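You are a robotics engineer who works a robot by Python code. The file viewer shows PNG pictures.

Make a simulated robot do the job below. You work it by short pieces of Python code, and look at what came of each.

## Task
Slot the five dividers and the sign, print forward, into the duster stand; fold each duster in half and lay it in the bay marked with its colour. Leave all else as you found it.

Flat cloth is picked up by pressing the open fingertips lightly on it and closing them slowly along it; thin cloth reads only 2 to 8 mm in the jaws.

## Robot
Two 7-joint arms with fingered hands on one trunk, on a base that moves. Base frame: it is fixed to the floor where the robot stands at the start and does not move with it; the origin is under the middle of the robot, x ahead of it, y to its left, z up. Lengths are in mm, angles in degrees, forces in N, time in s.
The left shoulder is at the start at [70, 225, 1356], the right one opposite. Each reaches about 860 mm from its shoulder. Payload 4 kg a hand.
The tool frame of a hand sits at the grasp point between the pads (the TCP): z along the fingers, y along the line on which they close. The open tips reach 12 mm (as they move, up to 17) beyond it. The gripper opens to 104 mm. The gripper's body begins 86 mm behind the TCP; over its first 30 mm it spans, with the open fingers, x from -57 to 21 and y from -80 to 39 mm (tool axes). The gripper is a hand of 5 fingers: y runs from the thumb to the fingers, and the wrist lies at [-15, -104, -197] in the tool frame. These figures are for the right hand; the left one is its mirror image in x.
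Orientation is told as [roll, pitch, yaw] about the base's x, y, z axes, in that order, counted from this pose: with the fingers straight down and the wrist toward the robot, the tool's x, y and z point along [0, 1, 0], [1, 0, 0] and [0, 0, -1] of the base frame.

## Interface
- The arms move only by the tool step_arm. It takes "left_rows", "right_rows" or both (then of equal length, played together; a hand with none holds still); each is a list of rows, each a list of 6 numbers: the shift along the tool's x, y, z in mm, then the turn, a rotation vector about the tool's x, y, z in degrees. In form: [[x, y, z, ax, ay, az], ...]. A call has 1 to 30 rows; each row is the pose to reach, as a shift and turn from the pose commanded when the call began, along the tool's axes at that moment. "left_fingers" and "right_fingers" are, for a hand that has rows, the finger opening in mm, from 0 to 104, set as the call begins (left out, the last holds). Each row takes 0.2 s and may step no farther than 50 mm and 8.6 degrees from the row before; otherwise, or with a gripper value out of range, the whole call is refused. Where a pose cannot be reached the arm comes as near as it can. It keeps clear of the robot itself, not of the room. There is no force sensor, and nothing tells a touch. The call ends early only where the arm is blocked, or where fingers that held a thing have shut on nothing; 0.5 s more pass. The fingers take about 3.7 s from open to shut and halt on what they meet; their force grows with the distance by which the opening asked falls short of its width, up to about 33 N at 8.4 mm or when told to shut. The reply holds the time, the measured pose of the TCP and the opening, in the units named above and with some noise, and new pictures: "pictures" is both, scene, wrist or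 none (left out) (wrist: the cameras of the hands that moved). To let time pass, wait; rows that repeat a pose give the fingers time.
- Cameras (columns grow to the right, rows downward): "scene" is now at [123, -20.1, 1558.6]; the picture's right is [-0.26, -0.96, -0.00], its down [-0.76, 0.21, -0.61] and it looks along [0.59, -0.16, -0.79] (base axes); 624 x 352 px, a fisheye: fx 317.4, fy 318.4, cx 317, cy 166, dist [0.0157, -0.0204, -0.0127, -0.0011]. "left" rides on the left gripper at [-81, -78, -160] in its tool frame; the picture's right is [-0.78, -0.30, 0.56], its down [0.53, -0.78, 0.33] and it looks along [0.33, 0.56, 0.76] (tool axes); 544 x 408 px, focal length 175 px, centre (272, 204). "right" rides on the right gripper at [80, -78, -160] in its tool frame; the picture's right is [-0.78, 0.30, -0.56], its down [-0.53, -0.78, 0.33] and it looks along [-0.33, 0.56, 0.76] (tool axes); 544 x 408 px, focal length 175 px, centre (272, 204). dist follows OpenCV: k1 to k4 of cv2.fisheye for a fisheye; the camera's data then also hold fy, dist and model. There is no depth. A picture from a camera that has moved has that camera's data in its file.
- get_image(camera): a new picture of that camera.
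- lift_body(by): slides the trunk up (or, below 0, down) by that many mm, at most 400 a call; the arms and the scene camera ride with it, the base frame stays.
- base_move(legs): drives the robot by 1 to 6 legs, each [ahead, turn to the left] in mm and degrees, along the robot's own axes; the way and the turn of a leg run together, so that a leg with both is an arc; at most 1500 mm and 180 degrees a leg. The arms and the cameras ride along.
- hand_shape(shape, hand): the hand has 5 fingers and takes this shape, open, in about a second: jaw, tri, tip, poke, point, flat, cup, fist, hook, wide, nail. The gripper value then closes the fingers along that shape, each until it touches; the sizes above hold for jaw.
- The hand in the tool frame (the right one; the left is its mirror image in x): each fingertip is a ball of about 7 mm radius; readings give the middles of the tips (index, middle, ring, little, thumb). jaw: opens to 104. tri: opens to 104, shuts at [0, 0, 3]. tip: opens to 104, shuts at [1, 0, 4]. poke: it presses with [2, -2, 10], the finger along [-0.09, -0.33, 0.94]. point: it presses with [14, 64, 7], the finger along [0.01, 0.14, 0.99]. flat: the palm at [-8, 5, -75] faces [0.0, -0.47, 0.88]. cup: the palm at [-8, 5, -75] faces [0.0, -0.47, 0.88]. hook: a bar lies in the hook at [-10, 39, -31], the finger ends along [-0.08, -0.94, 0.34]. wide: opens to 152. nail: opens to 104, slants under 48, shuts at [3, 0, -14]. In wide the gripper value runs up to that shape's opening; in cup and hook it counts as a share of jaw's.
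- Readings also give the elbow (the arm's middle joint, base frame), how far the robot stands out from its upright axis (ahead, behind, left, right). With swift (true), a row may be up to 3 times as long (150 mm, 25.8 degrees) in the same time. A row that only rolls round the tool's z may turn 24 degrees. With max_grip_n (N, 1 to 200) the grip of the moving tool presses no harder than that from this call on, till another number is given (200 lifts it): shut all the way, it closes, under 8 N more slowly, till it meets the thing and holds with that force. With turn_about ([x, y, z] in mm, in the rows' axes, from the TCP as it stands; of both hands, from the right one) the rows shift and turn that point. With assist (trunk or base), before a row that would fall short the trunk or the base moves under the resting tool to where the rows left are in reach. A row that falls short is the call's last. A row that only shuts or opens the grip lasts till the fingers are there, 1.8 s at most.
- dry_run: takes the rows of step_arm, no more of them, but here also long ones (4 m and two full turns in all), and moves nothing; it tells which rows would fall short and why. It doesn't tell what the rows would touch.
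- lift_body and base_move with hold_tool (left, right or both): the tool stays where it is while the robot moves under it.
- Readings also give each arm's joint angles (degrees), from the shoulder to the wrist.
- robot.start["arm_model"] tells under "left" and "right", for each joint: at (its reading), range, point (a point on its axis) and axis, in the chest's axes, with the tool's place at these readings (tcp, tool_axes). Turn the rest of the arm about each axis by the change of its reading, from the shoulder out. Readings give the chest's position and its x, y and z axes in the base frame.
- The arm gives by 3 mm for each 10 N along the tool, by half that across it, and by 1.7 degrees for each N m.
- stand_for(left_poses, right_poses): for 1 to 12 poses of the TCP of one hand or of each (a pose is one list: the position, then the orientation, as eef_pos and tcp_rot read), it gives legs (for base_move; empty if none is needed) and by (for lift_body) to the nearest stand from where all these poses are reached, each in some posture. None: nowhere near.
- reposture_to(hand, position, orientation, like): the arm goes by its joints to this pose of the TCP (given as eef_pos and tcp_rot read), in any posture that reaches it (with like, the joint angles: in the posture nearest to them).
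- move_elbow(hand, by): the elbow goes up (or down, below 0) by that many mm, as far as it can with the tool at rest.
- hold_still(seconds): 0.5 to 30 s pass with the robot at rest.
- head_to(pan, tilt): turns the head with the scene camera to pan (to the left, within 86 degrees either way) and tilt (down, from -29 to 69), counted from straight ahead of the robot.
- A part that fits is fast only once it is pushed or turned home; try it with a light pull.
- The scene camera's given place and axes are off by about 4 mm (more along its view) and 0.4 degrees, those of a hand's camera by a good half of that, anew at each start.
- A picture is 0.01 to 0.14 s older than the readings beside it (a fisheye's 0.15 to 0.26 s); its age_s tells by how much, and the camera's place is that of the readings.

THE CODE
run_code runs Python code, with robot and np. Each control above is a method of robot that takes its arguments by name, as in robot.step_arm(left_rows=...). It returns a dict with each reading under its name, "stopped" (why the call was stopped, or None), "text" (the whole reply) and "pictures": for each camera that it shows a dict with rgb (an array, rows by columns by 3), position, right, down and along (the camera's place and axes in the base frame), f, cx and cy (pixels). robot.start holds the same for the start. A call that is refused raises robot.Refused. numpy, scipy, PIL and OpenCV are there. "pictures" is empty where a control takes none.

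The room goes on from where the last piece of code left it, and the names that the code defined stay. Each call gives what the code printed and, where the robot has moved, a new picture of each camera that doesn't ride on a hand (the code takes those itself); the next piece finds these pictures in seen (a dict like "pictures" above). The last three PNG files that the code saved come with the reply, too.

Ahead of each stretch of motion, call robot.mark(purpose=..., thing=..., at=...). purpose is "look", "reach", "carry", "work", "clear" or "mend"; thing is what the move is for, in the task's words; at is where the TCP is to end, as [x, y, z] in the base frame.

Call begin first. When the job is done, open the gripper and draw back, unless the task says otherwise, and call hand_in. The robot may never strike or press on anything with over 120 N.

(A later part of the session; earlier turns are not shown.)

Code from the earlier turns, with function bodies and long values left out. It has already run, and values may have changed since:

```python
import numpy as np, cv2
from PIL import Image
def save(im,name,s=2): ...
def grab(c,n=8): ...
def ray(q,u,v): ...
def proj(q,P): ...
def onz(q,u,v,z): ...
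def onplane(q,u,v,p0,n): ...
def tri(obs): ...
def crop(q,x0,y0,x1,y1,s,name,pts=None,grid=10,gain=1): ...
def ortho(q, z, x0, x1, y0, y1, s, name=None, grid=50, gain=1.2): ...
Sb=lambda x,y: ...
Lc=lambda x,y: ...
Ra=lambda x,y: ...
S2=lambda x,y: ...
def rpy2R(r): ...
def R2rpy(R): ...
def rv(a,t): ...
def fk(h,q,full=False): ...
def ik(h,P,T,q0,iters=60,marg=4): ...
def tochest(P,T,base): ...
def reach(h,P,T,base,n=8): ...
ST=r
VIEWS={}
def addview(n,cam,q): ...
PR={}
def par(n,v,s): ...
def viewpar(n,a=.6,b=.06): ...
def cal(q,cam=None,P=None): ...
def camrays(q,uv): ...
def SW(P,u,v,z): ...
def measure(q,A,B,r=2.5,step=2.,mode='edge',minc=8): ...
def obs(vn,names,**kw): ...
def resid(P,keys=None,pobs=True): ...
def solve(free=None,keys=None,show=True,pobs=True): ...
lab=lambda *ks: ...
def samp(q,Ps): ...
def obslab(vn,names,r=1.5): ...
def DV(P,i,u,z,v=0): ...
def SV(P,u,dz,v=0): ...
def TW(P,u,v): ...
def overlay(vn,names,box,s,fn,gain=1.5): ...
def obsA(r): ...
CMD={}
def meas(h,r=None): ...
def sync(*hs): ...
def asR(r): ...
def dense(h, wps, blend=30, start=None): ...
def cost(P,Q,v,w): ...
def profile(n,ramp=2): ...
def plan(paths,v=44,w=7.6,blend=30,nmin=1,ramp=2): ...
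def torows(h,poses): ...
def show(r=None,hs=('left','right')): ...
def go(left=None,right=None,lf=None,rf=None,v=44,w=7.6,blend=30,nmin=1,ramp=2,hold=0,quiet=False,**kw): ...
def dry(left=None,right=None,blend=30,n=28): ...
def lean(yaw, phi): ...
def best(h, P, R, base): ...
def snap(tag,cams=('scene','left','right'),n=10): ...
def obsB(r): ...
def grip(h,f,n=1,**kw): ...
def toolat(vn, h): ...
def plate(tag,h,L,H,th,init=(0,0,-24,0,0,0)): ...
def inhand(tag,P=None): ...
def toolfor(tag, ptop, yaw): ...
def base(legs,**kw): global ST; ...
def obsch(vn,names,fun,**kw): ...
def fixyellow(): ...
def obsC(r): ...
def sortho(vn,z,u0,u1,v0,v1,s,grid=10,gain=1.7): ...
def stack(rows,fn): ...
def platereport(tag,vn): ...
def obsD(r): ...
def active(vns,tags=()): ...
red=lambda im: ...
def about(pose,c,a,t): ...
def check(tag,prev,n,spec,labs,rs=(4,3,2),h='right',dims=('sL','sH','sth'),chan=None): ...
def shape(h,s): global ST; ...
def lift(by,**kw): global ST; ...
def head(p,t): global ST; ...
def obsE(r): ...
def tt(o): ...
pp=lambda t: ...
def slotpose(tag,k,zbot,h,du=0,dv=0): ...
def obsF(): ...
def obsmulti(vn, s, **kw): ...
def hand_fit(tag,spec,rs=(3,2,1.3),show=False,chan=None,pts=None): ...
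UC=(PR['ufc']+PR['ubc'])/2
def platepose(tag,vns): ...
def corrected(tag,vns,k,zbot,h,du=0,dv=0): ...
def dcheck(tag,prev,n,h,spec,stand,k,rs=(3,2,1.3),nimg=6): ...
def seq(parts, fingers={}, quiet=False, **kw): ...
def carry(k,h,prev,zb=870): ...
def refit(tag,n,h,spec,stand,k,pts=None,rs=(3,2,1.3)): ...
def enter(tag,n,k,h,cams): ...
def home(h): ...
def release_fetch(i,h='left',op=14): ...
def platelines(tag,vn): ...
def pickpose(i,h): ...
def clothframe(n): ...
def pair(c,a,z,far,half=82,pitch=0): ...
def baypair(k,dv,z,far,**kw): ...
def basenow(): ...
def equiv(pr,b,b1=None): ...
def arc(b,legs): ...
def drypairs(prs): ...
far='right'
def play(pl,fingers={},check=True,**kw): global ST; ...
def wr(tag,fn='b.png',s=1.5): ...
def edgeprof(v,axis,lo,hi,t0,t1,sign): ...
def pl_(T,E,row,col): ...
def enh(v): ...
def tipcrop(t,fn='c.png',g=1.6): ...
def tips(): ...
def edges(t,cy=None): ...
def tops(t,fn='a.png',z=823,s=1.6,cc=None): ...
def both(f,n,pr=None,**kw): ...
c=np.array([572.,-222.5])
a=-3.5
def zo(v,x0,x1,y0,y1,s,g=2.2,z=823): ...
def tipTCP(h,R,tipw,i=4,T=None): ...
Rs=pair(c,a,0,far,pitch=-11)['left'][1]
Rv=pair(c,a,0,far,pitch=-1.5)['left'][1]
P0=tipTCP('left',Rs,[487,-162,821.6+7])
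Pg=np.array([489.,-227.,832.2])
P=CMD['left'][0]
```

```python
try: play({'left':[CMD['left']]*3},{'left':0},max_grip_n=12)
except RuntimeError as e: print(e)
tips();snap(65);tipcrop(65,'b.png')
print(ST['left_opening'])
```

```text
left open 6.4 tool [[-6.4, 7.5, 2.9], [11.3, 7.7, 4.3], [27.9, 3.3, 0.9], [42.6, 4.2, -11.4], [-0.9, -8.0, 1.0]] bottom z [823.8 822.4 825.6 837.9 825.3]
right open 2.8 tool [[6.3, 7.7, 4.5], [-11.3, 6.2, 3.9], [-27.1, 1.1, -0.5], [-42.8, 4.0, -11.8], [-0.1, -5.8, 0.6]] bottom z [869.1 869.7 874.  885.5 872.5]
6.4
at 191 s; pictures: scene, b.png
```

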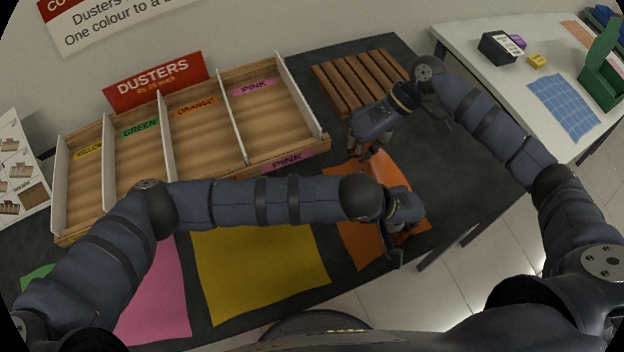

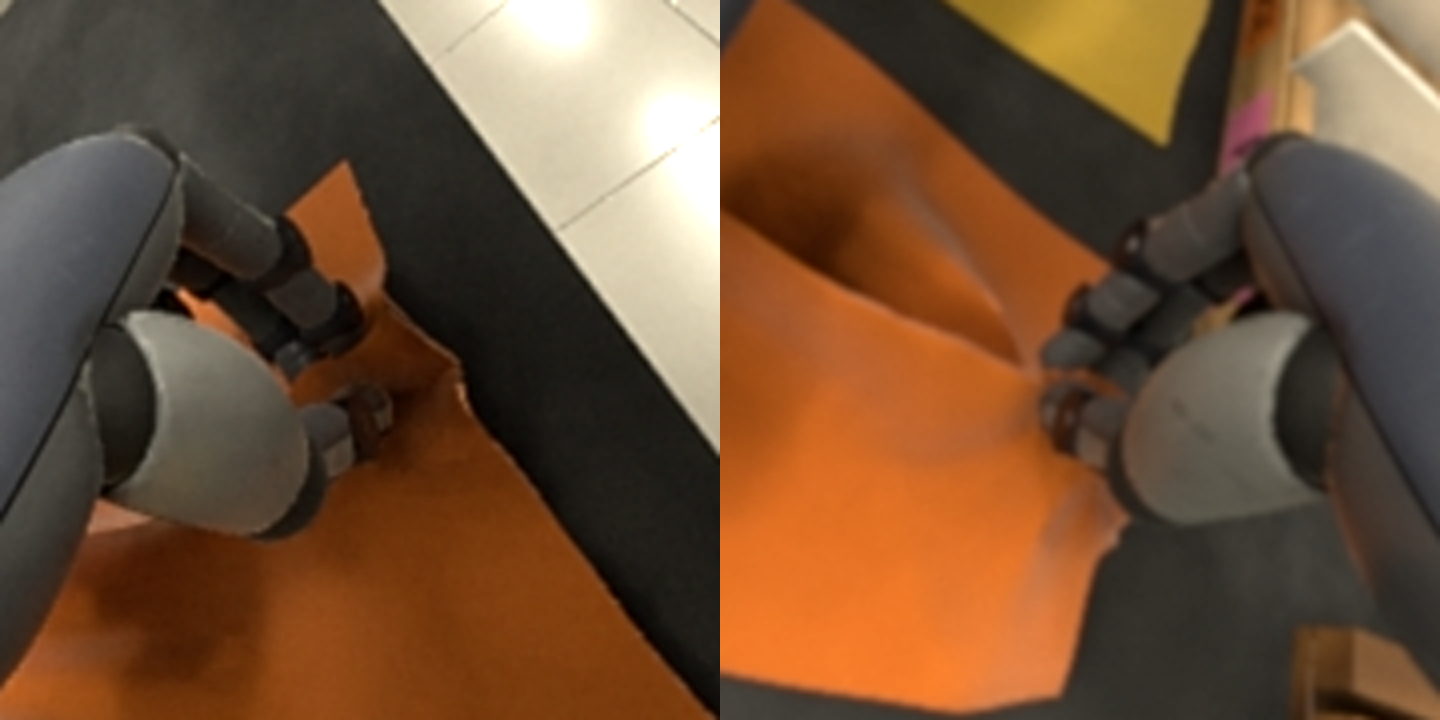

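```python
p=pair([571,-224],0,1030,far,half=83,pitch=-1.5)
pL=(p['left'][0]+[0,0,-12],p['left'][1]);pR=p['right']
robot.mark(purpose='work',thing='orange duster',at=pR[0].round(0).tolist())
seq([({'left':[(CMD['left'][0]+[0,0,45],None)],'right':[(CMD['right'][0]+[0,0,10],None)]},dict(v=14,ramp=1)),({'left':[pL],'right':[pR]},dict(v=24,ramp=2))])
tips();snap(66);wr(66);save(VIEWS['S66']['rgb'],'a.png',2)
```

```text
left [487.7, -223.9, 1018.0] [-0.1, -1.7, -89.9] open 1.3 q [67.2, -1.5, -78.7, 109.9, 52.2, -74.6, 30.5] elb [639.0, 150.0, 1121.0] err [-0.3  0.1  0. ]
right [653.7, -224.1, 1030.6] [-0.2, -1.7, 89.7] open 2.8 q [55.7, 41.4, -43.3, 96.0, 99.9, -93.4, -57.2] elb [397.0, -437.0, 1113.0] err [-0.3 -0.1  0.6]
t 193.6 chest [226.0, 55.4, 1245.3] stopped None
left open 1.3 tool [[-5.9, 7.2, 4.4], [11.1, 5.3, 3.2], [27.9, -0.2, 1.1], [41.5, 1.3, -11.6], [-0.5, -8.2, 2.4]] bottom z [1006.8 1007.9 1009.8 1022.6 1008.4]
right open 2.8 tool [[6.3, 7.7, 4.5], [-11.3, 6.2, 3.9], [-27.1, 1.1, -0.5], [-42.8, 4.0, -11.8], [-0.1, -5.8, 0.6]] bottom z [1019.3 1019.9 1024.2 1035.7 1022.8]
at 194 s; pictures: scene, b.png, a.png
```

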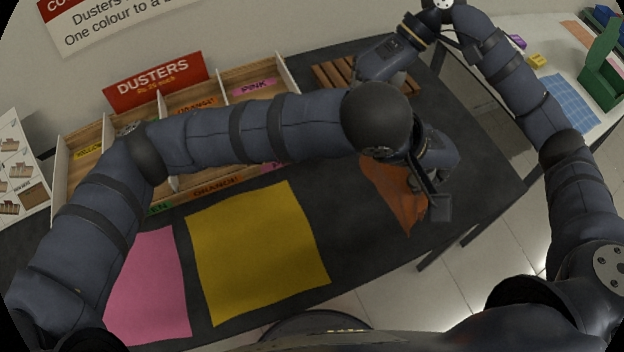

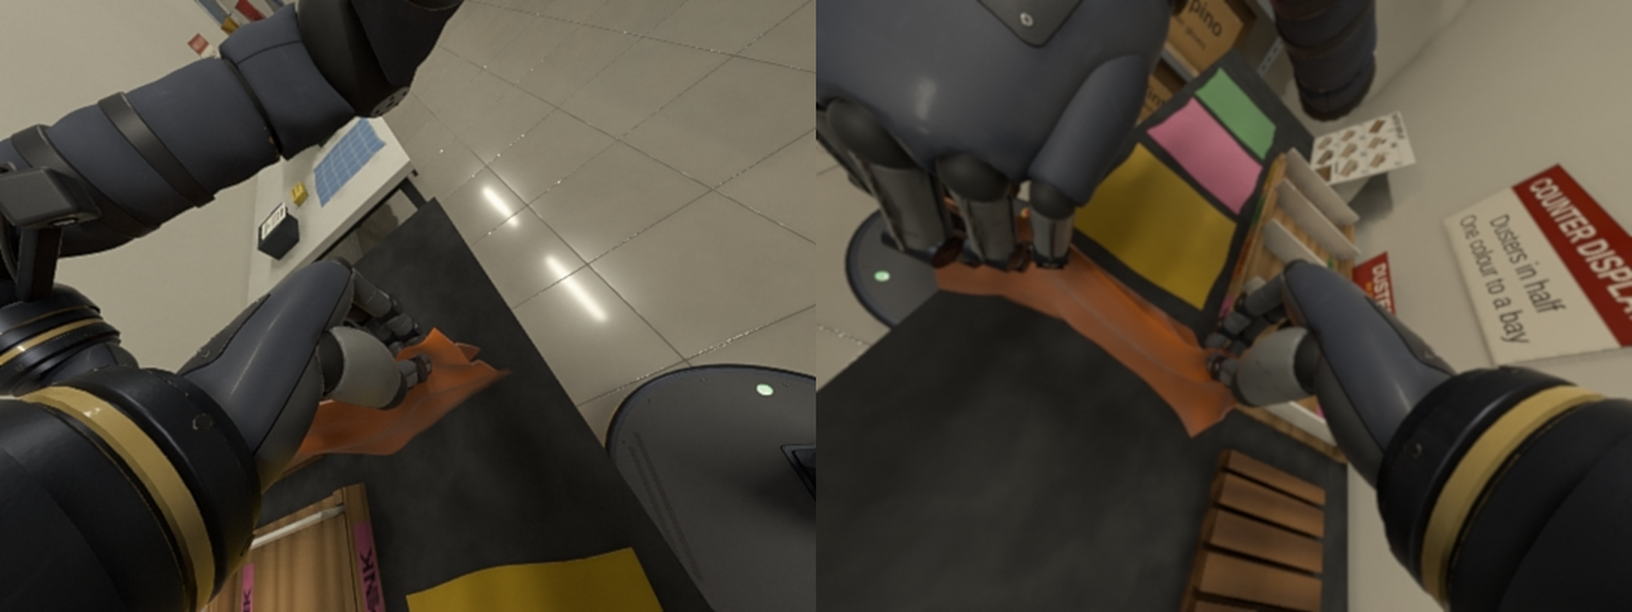

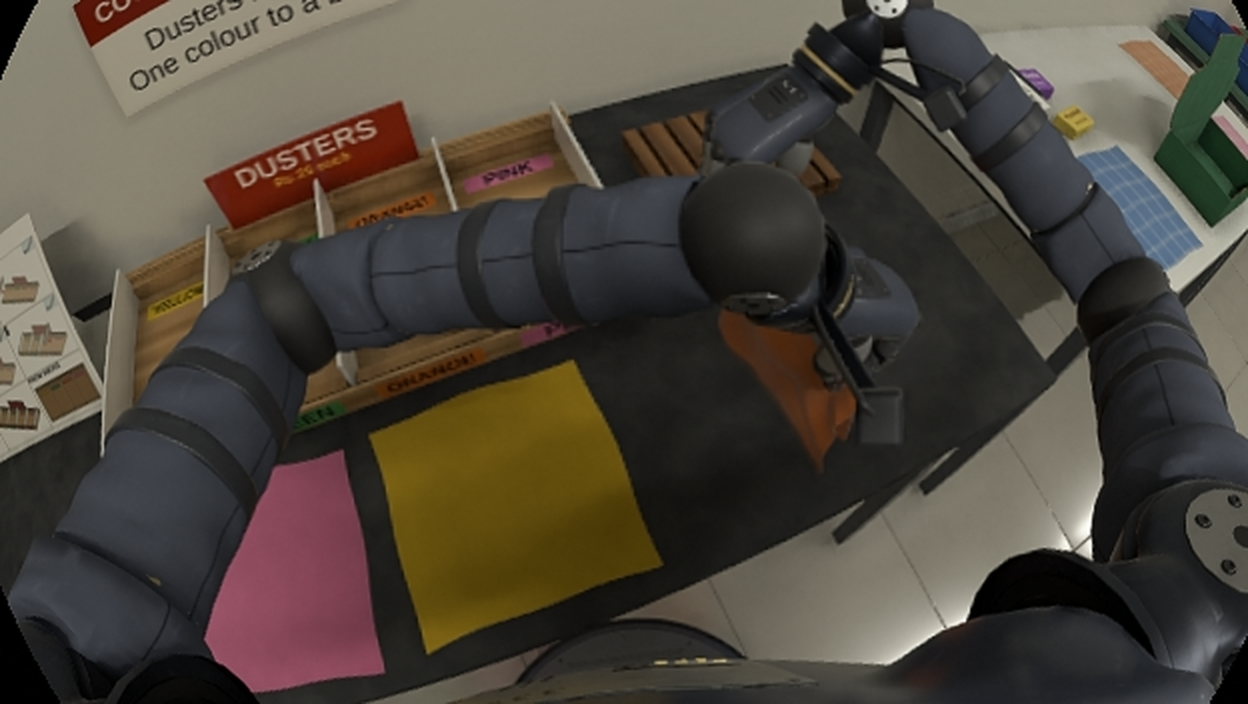

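```python
crop(VIEWS['L66'],180,200,360,330,6,'a.png',gain=1.8)
crop(VIEWS['R66'],60,120,300,310,5,'b.png',gain=1.6)
crop(VIEWS['S66'],345,140,465,250,8,'c.png',gain=1.8)
```

```text
at 194 s; pictures: a.png, b.png, c.png
```

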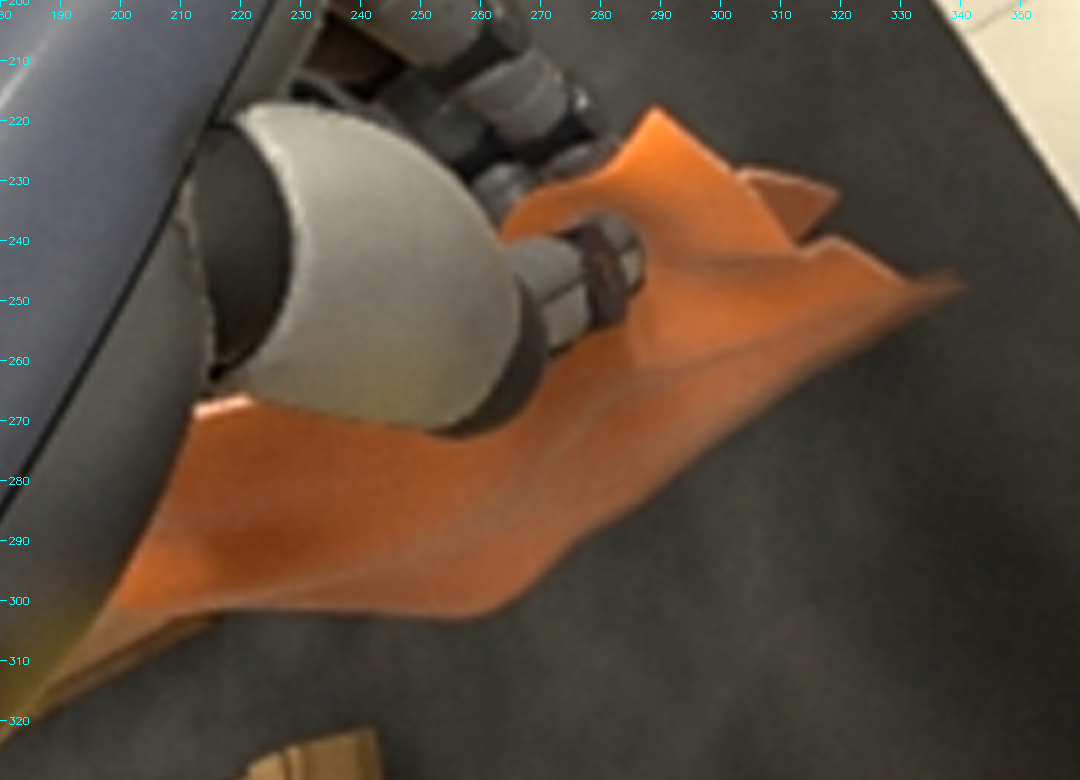

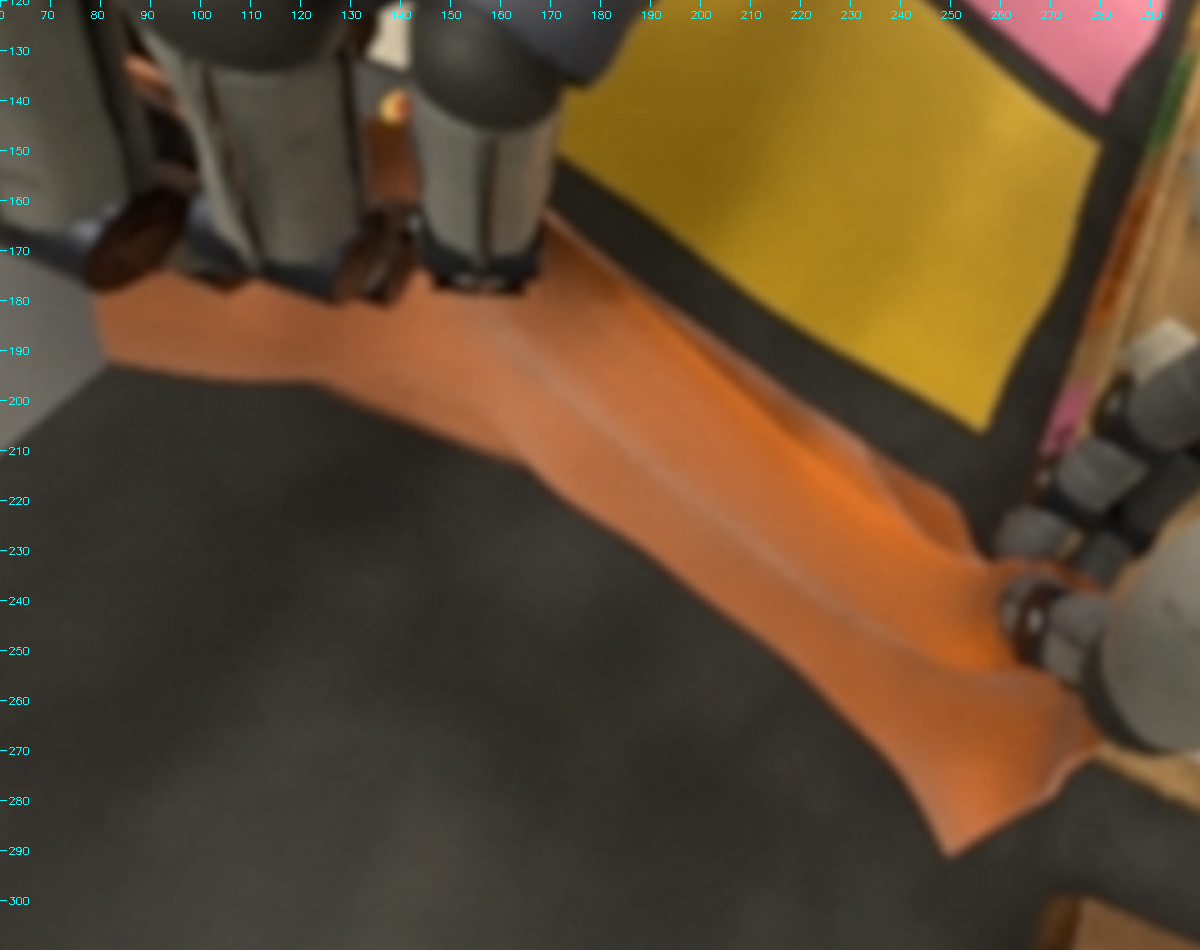

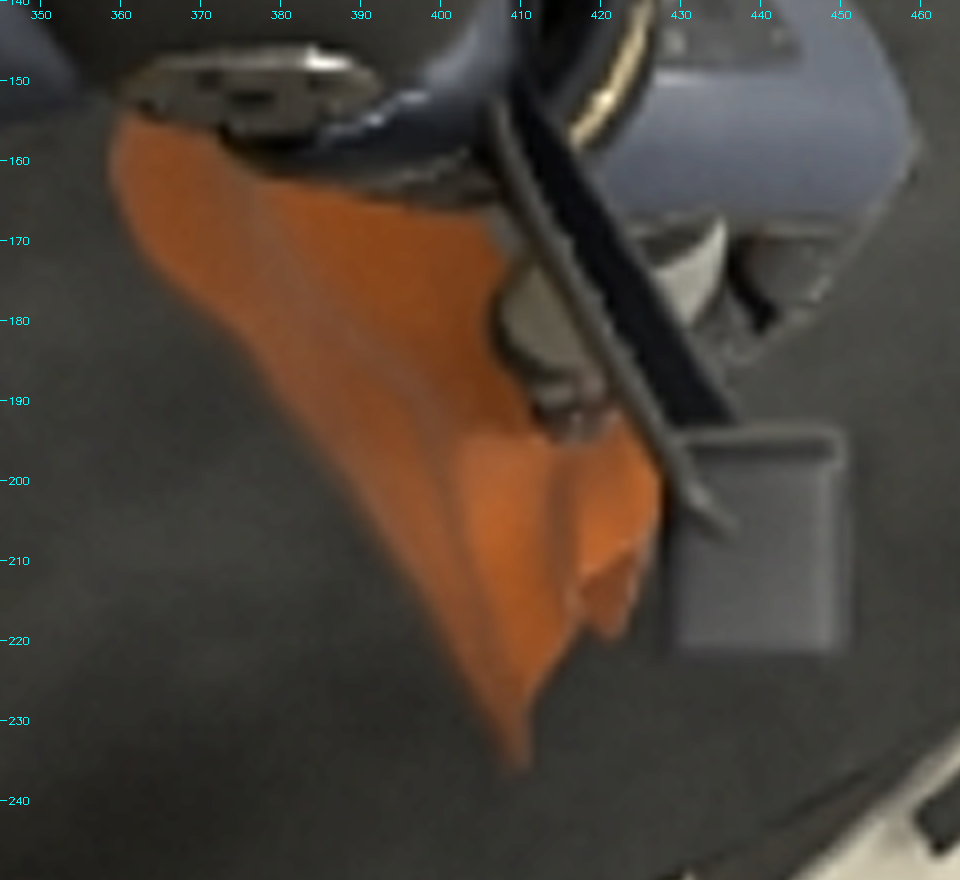

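```python
L_,R_,S_=[cal(VIEWS[k+'66']) for k in'LRS']
print('NL',tri([(L_,341,247.5),(S_,410,236.5)]))
print('NR',tri([(L_,319.5,232),(S_,421.5,220),(R_,81,192)]))
print('crest near',tri([(L_,289.5,217.5),(S_,428,199)]))
d=ray(R_,250,291)
for z in(900,915,930,945,960):
    P=R_['position']+d*(z-R_['position'][2])/d[2];print('FR?',P.round(0),np.linalg.norm(P-[654,-224,1027]).round(0))
def side(q,y,x0,x1,z0,z1,s,g=1.8):
    X=x0+np.arange(int((x1-x0)*s))/s;Z=z1-np.arange(int((z1-z0)*s))/s
    ZZ,XX=np.meshgrid(Z,X,indexing='ij');uv=proj(q,np.stack([XX,np.full_like(XX,y),ZZ],-1)).astype(np.float32)
    o=np.clip(cv2.remap(q['rgb'],uv[...,0],uv[...,1],cv2.INTER_CUBIC)*g,0,255).astype(np.uint8)
    for z in range(int(np.ceil(z0/25))*25,int(z1),25):
        cv2.putText(o,str(z),(2,int((z1-z)*s)+4),0,.38,(0,255,255),1)
        for x in range(int(np.ceil(x0/25))*25,int(x1),25):cv2.circle(o,(int((x-x0)*s),int((z1-z)*s)),1,(0,255,255),-1)
    for x in range(int(np.ceil(x0/50))*50,int(x1),50):cv2.putText(o,str(x),(int((x-x0)*s)-12,12),0,.38,(0,255,255),1)
    return o
Image.fromarray(np.vstack([side(q,-224,420,740,850,1050,2) for q in(L_,R_,S_)])).save('a.png')
```

```text
NL (array([ 448.1, -211.9,  909.8]), [[0.3, -0.3], [-0.2, -0.2]])
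NR (array([ 463.3, -241.8,  923.7]), [[-0.0, 0.1], [-0.3, -0.1], [-1.1, 0.0]])
crest near (array([ 450.7, -204.2, 1062.6]), [[0.7, 6.5], [3.5, -0.5]])
FR? [ 719. -260.  900.] 147.0
FR? [ 711. -263.  915.] 132.0
FR? [ 704. -265.  930.] 117.0
FR? [ 696. -267.  945.] 102.0
FR? [ 688. -270.  960.] 88.0
at 194 s; pictures: a.png
```

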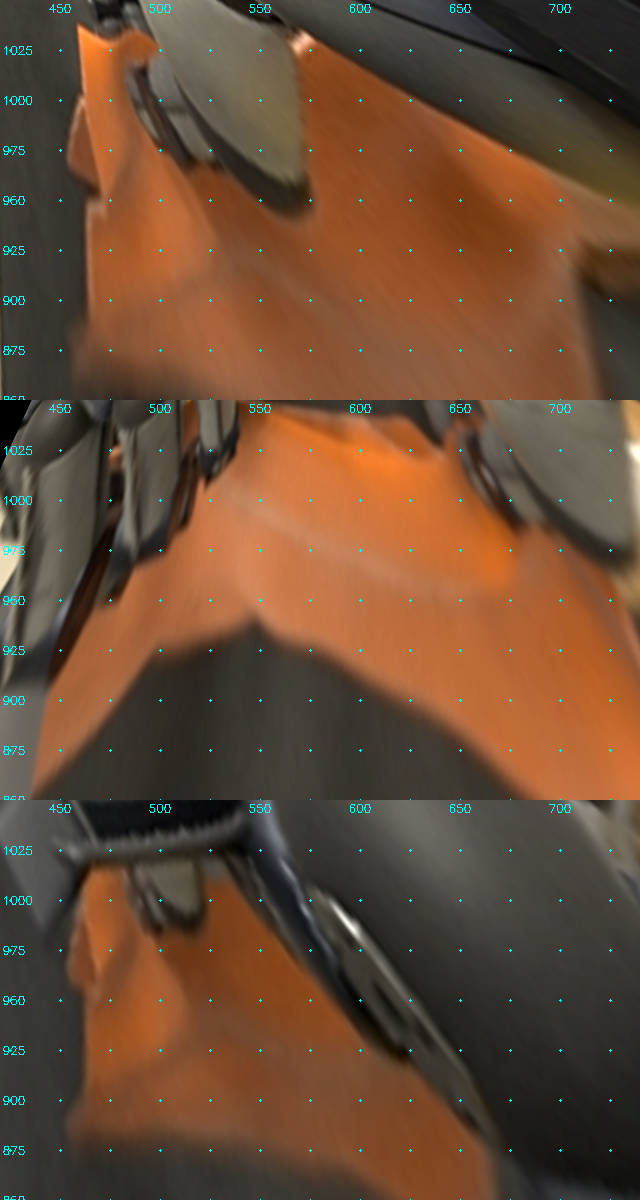

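```python
crop(VIEWS['R66'],240,150,420,330,5,'a.png',gain=1.9)
p_,Rm=meas('right')
def totool(q,u,v,x,pose):
    p_,Rm=pose;o=Rm.T@(q['position']-p_);d=Rm.T@ray(q,u,v);return (o+d*(x-o[0])/d[0]).round(0)
# side view of the right hand in its own planes x=6 and x=14
def handside(q,pose,x,s=4):
    Y=-100+np.arange(200*s)/s;Z=-130+np.arange(150*s)/s;ZZ,YY=np.meshgrid(Z,Y,indexing='ij')
    P=np.stack([np.full_like(YY,x),YY,ZZ],-1)@pose[1].T+pose[0];uv=proj(q,P).astype(np.float32)
    o=np.clip(cv2.remap(q['rgb'],uv[...,0],uv[...,1],cv2.INTER_CUBIC)*2.0,0,255).astype(np.uint8)
    for z in range(-120,20,10):
        cv2.putText(o,str(z),(2,(z+130)*s+4),0,.38,(0,255,255),1)
        for y in range(-90,100,10):cv2.circle(o,((y+100)*s,(z+130)*s),1,(0,255,255),-1)
    for y in range(-80,100,20):cv2.putText(o,str(y),((y+100)*s-10,12),0,.38,(0,255,255),1)
    return o
Image.fromarray(np.hstack([handside(R_,meas('right'),6),handside(R_,meas('right'),14)])).save('b.png')
```

```text
at 194 s; pictures: a.png, b.png
```

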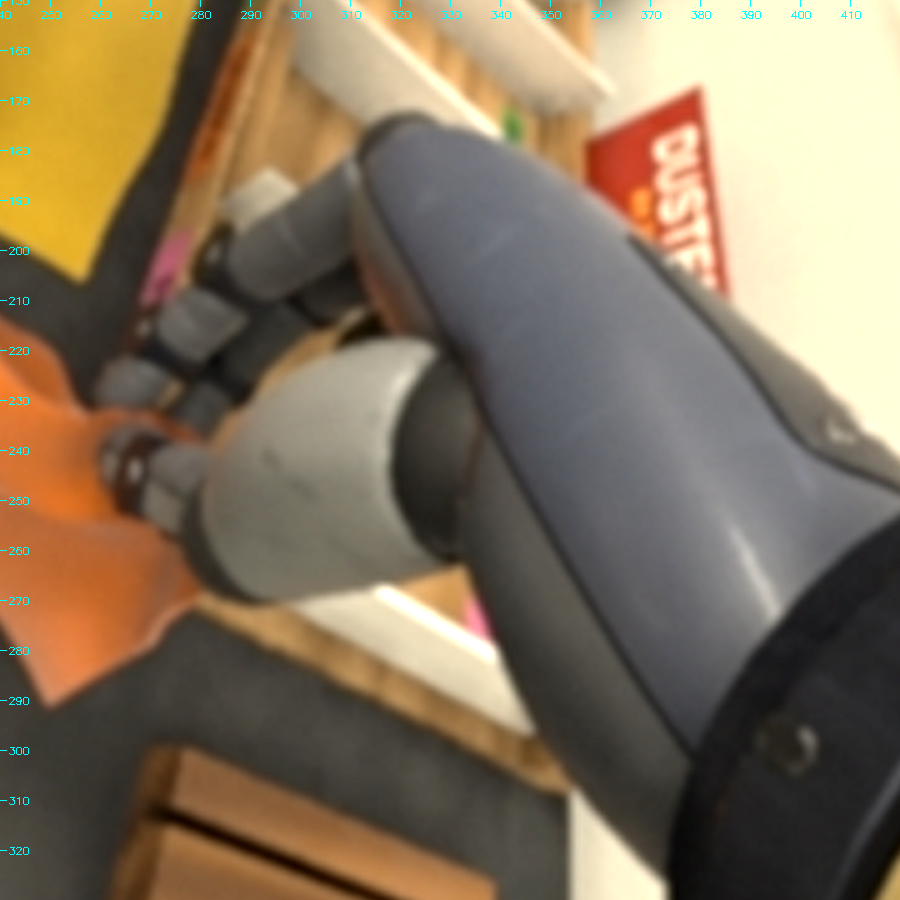

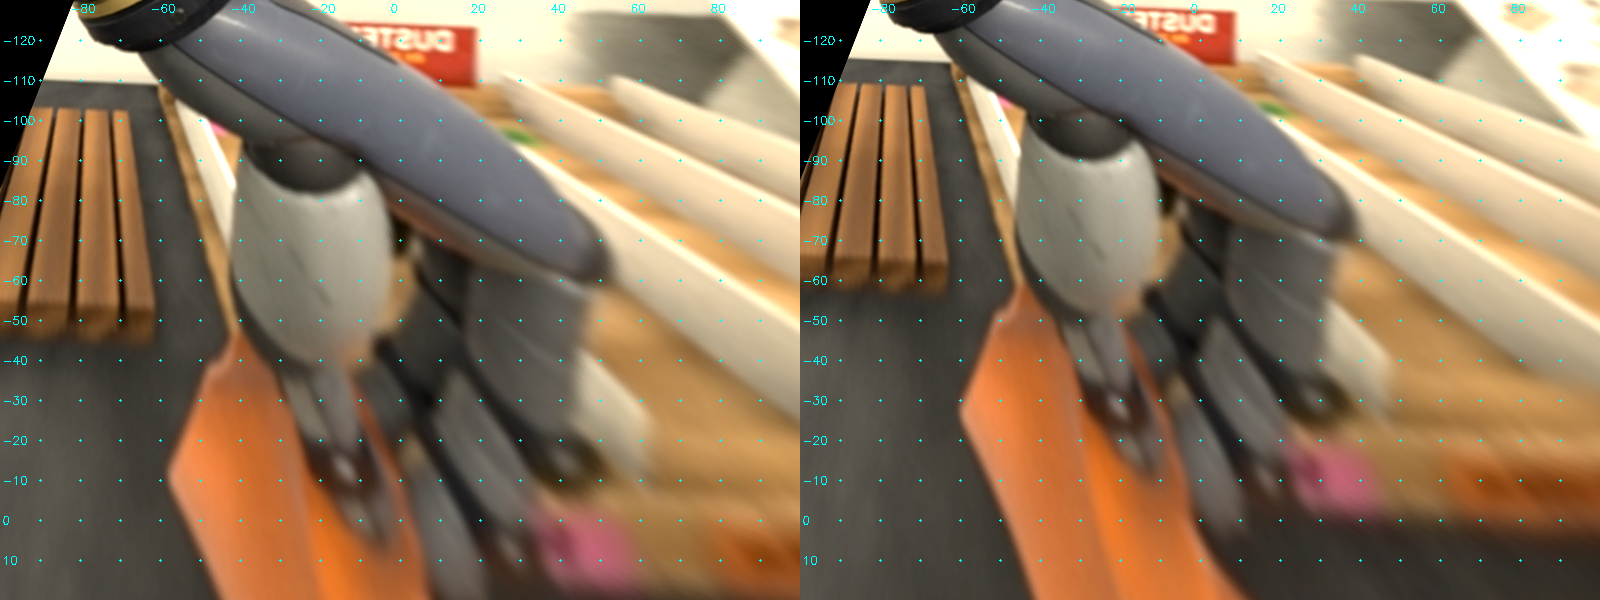

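```python
def lp(k,dv,z,far,dn=0,zn=0,du=-8,pf=-1.5,pn=-1.5,half=83):
    # pose pair over bay k: far hand at dv,z; near hand shifted by dn,zn
    o={}
    for h in('left','right'):
        isf=h==far
        P=SW(PR,UC+du+(half if isf else -half),(k-1.5)*PR['pitch']+dv+(0 if isf else dn),0);P[2]=z+(0 if isf else zn)
        o[h]=(P,rpy2R((0,0,PR['psi']+(-90 if h=='left' else 90)))@rv([1,0,0],pf if isf else pn))
    return o
WP=[lp(1,-125,1055,far,zn=-12),lp(1,-125,985,far,zn=-12),lp(1,-87,960,far,dn=-2,zn=-12),lp(1,-30,915,far,dn=-6,zn=-6,pf=-6),lp(1,12,862,far,dn=-12,zn=-2,pf=-11),lp(1,44,849,far,dn=-15,pf=-14)]
for w in WP:print({h:w[h][0].round(0) for h in w})
for legs in([[215,25]],[[215,20]],[[215,15]],[[215,30]]):
    b=arc(basenow(),legs);print(legs,np.round(b,1));drypairs([equiv(w,b) for w in WP]);print({h:equiv(WP[0],b)[h][0].round(0) for h in WP[0]})
```

```text
{'left': array([ 814.,  -25., 1043.]), 'right': array([ 980.,  -23., 1055.])}
{'left': array([814., -25., 973.]), 'right': array([980., -23., 985.])}
{'left': array([814.,  11., 948.]), 'right': array([980.,  15., 960.])}
{'left': array([813.,  64., 909.]), 'right': array([979.,  72., 915.])}
{'left': array([813., 100., 860.]), 'right': array([979., 114., 862.])}
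{'left': array([813., 129., 849.]), 'right': array([978., 146., 849.])}
[[215, 25]] [ 439.1   47.2   10.3 1245.3]
every row is in reach
{'left': array([ 535., -168., 1043.]), 'right': array([ 686., -237., 1055.])}
[[215, 20]] [ 439.2   37.9    5.3 1245.3]
every row is in reach
{'left': array([ 557., -132., 1043.]), 'right': array([ 713., -187., 1055.])}
[[215, 15]] [4.3870e+02 2.8500e+01 3.0000e-01 1.2453e+03]
every row is in reach
{'left': array([ 575.,  -93., 1043.]), 'right': array([ 735., -135., 1055.])}
[[215, 30]] [ 438.5   56.5   15.3 1245.3]
every row is in reach
{'left': array([ 510., -203., 1043.]), 'right': array([ 655., -285., 1055.])}
at 195 s; pictures: scene
```

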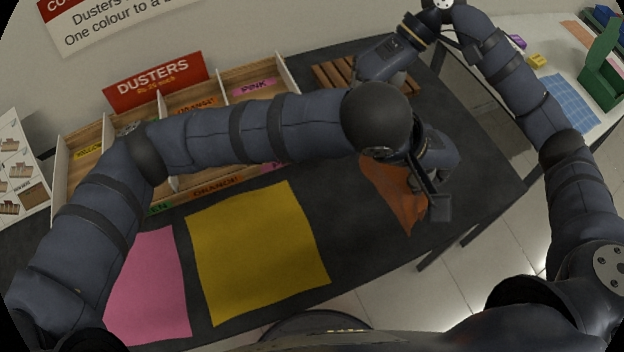

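```python
legs=[[215,20]];b=arc(basenow(),legs);e=equiv(WP[0],b)
robot.mark(purpose='carry',thing='orange duster',at=WP[-1]['right'][0].round(0).tolist())
go(left=[e['left']],right=[e['right']],v=26,w=5,ramp=2,quiet=True)
base(legs);tips();print({h:(WP[0][h][0]-meas(h)[0]).round(1) for h in WP[0]})
snap(67);wr(67);save(VIEWS['S67']['rgb'],'a.png',2)
```

```text
base [437.2, 39.7, 5.5] None
left [812.4, -24.0, 1043.4] [-0.1, -1.5, -89.2] open 0.0 q [69.9, 17.5, -70.7, 113.2, 79.7, -70.5, -4.3] elb [781.0, 378.0, 1141.0] err [0. 0. 0.]
right [978.1, -22.7, 1055.0] [0.0, -1.4, 90.5] open 2.8 q [61.4, 35.4, -46.5, 93.5, 90.5, -85.0, -36.9] elb [795.0, -334.0, 1124.0] err [0. 0. 0.]
t 199.2 chest [437.7, 37.5, 1245.2] stopped None
left open 0.0 tool [[-5.8, 5.7, 5.2], [11.6, 4.3, 4.4], [27.9, -0.2, 1.1], [41.5, 1.3, -11.6], [0.2, -7.9, 1.9]] bottom z [1031.4 1032.1 1035.2 1048.  1034.3]
right open 2.8 tool [[6.3, 7.7, 4.5], [-11.3, 6.2, 3.9], [-27.1, 1.1, -0.5], [-42.8, 4.0, -11.8], [-0.1, -5.8, 0.6]] bottom z [1043.7 1044.3 1048.5 1059.9 1047.3]
{'left': array([ 1.5, -0.9, -0.4]), 'right': array([ 1.8, -0.7,  0. ])}
at 200 s; pictures: scene, b.png, a.png
```

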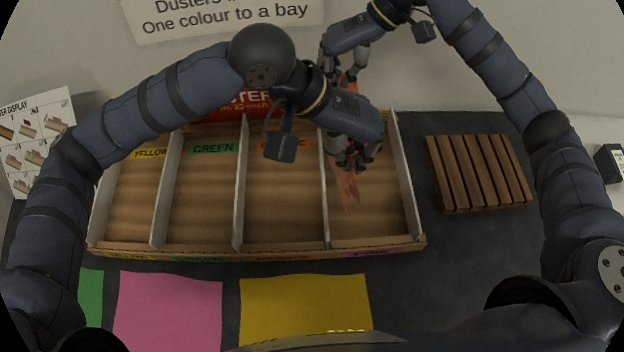

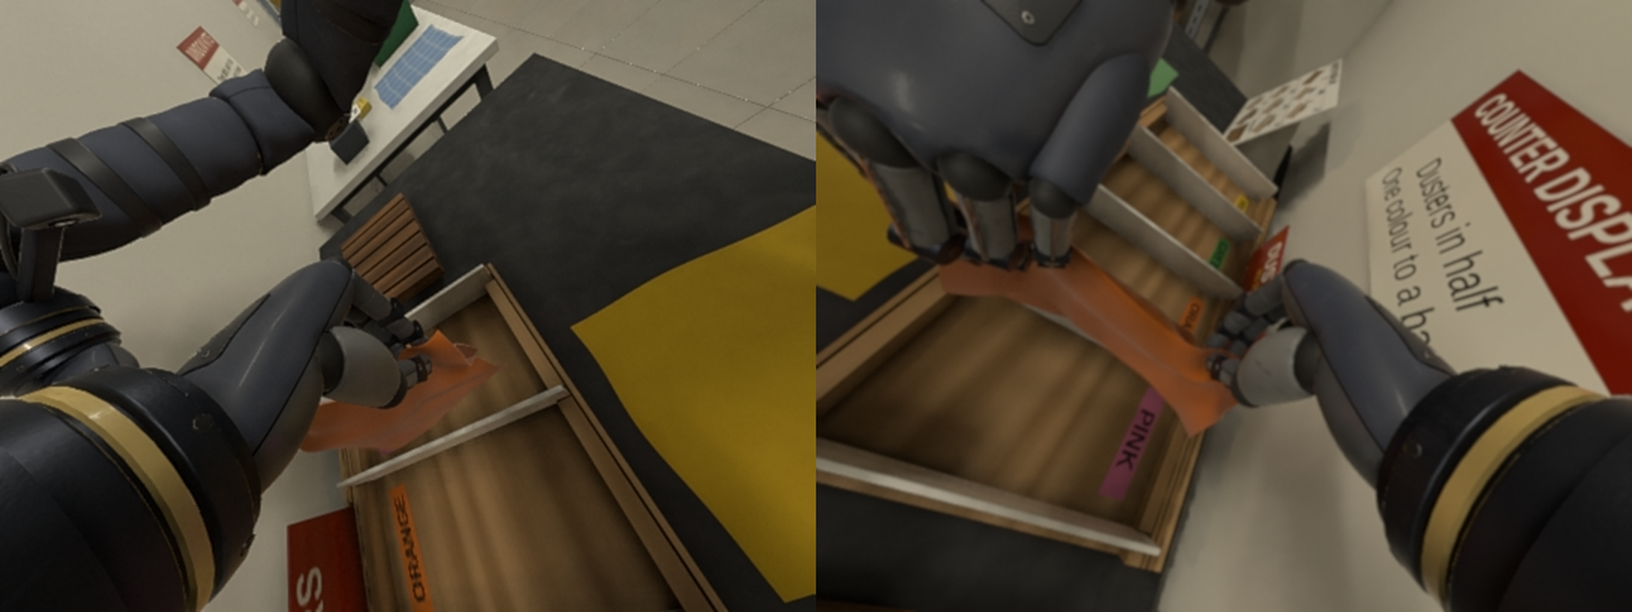

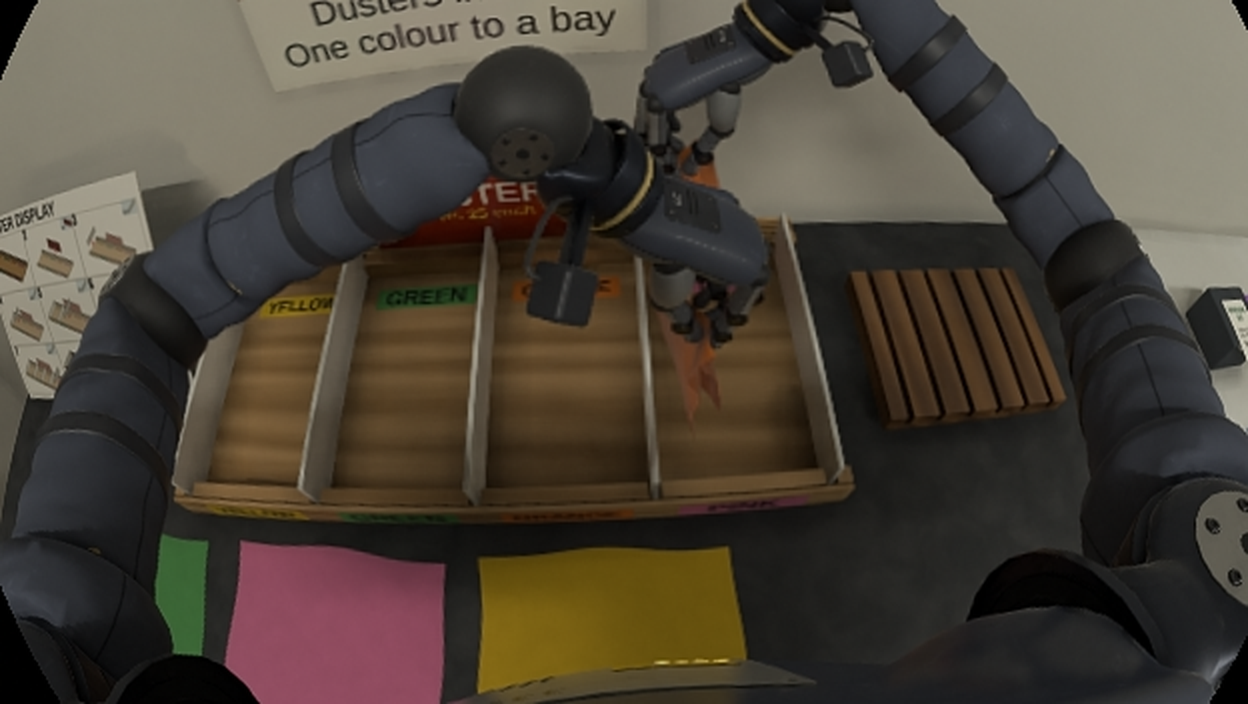

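```python
def overlay(v,fn=None,s=2,ks=(0,1,2,3,4)):
    q=cal(VIEWS[v]);im=cv2.resize(np.clip(q['rgb']*1.4,0,255).astype(np.uint8),None,fx=s,fy=s,interpolation=cv2.INTER_CUBIC)
    for k in ks:
        for u in np.linspace(-145,145,7):
            P=SW(PR,UC+u,(k-2)*PR['pitch'],0);P[2]=897
            if (P-q['position'])@q['along']>20:
                uv=(proj(q,P)+.5)*s-.5
                if np.all(np.abs(uv)<5000):cv2.circle(im,tuple(int(round(t)) for t in uv),2,(0,255,0),-1)
    if fn:Image.fromarray(im).save(fn)
    return im
overlay('S67','a.png');Image.fromarray(np.hstack([overlay('L67'),overlay('R67')])[:,400:1900]).save('b.png')
```

```text
at 200 s; pictures: a.png, b.png
```

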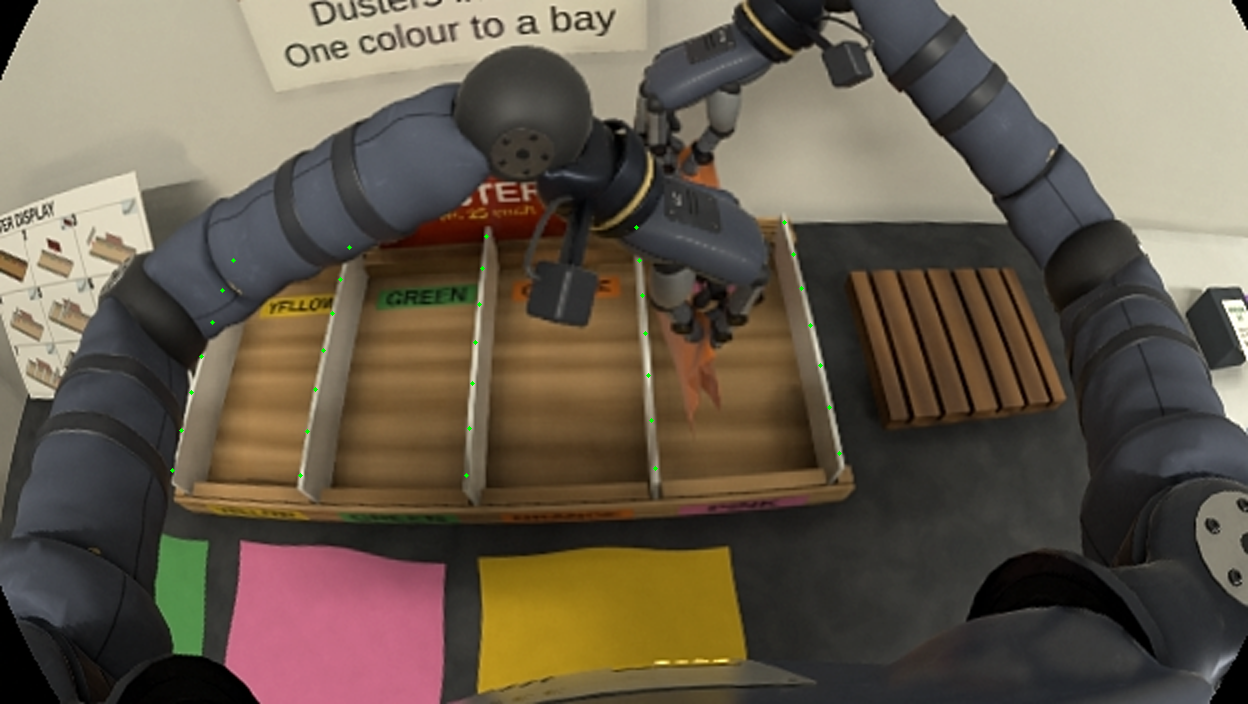

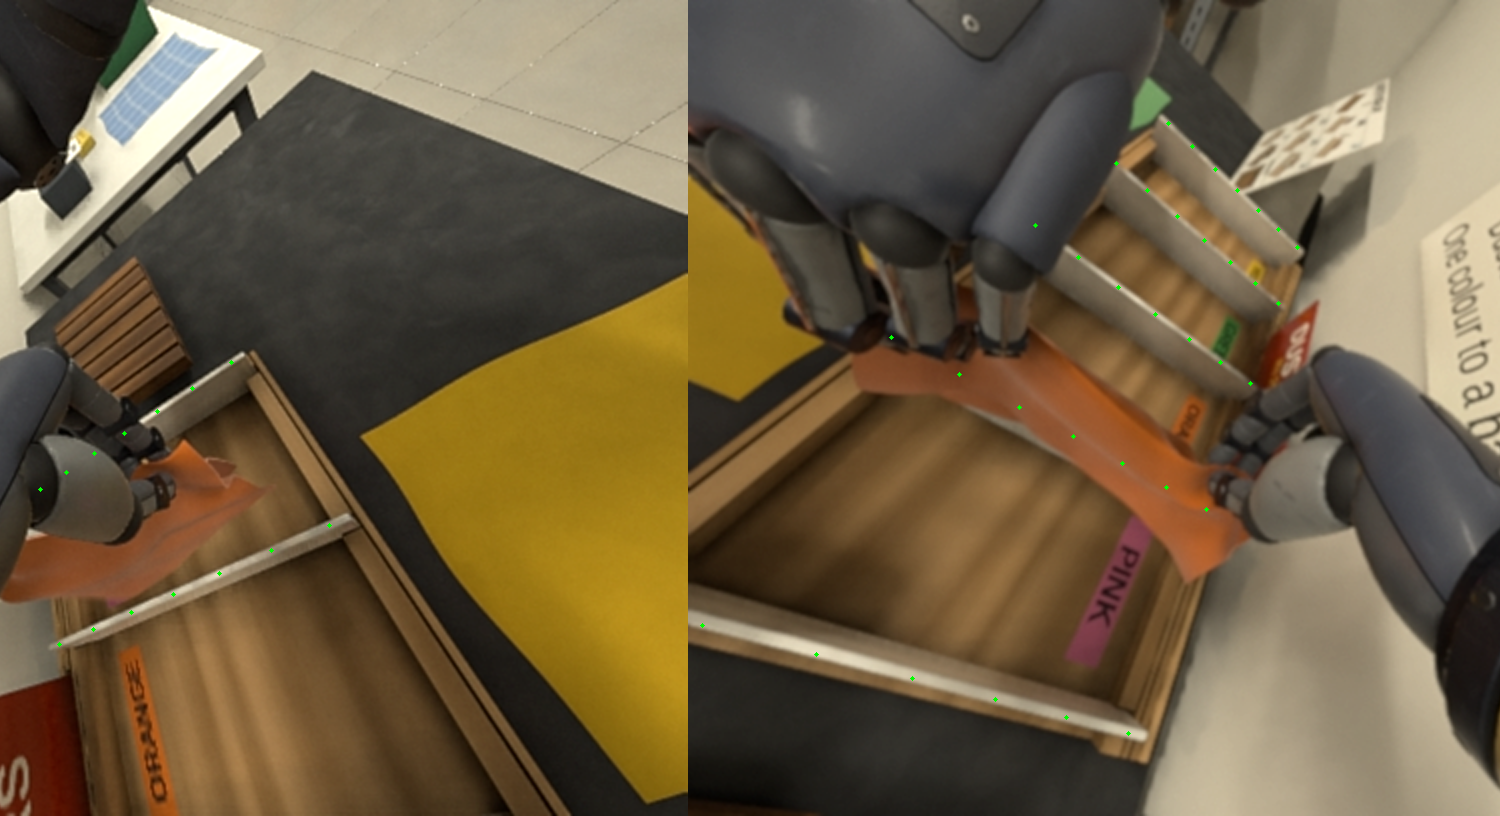

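```python
go(left=[w['left'] for w in WP[1:4]],right=[w['right'] for w in WP[1:4]],v=20,w=4,ramp=2,blend=25)
tips();snap(68);wr(68);save(VIEWS['S68']['rgb'],'a.png',2)
```

```text
left [814.0, 64.8, 908.7] [0.0, -1.6, -89.6] open 0.0 q [55.0, 34.2, -76.4, 114.2, 75.4, -58.7, -23.3] elb [705.0, 460.0, 1086.0] err [ 0.9  0.7 -0.3]
right [979.7, 72.1, 913.9] [-0.1, -5.9, 90.7] open 2.8 q [49.5, 23.5, -52.5, 83.3, 79.9, -68.7, -44.7] elb [782.0, -273.0, 1054.0] err [ 0.6  0.5 -1.1]
t 203.2 chest [438.5, 37.9, 1245.3] stopped None
left open 0.0 tool [[-5.8, 5.7, 5.2], [11.6, 4.3, 4.4], [27.9, -0.2, 1.1], [41.5, 1.3, -11.6], [0.2, -7.9, 1.9]] bottom z [896.7 897.4 900.6 913.3 899.6]
right open 2.8 tool [[6.3, 7.7, 4.5], [-11.3, 6.2, 3.9], [-27.1, 1.1, -0.5], [-42.8, 4.0, -11.8], [-0.1, -5.8, 0.6]] bottom z [903.2 903.7 907.6 919.1 905.7]
at 204 s; pictures: scene, b.png, a.png
```

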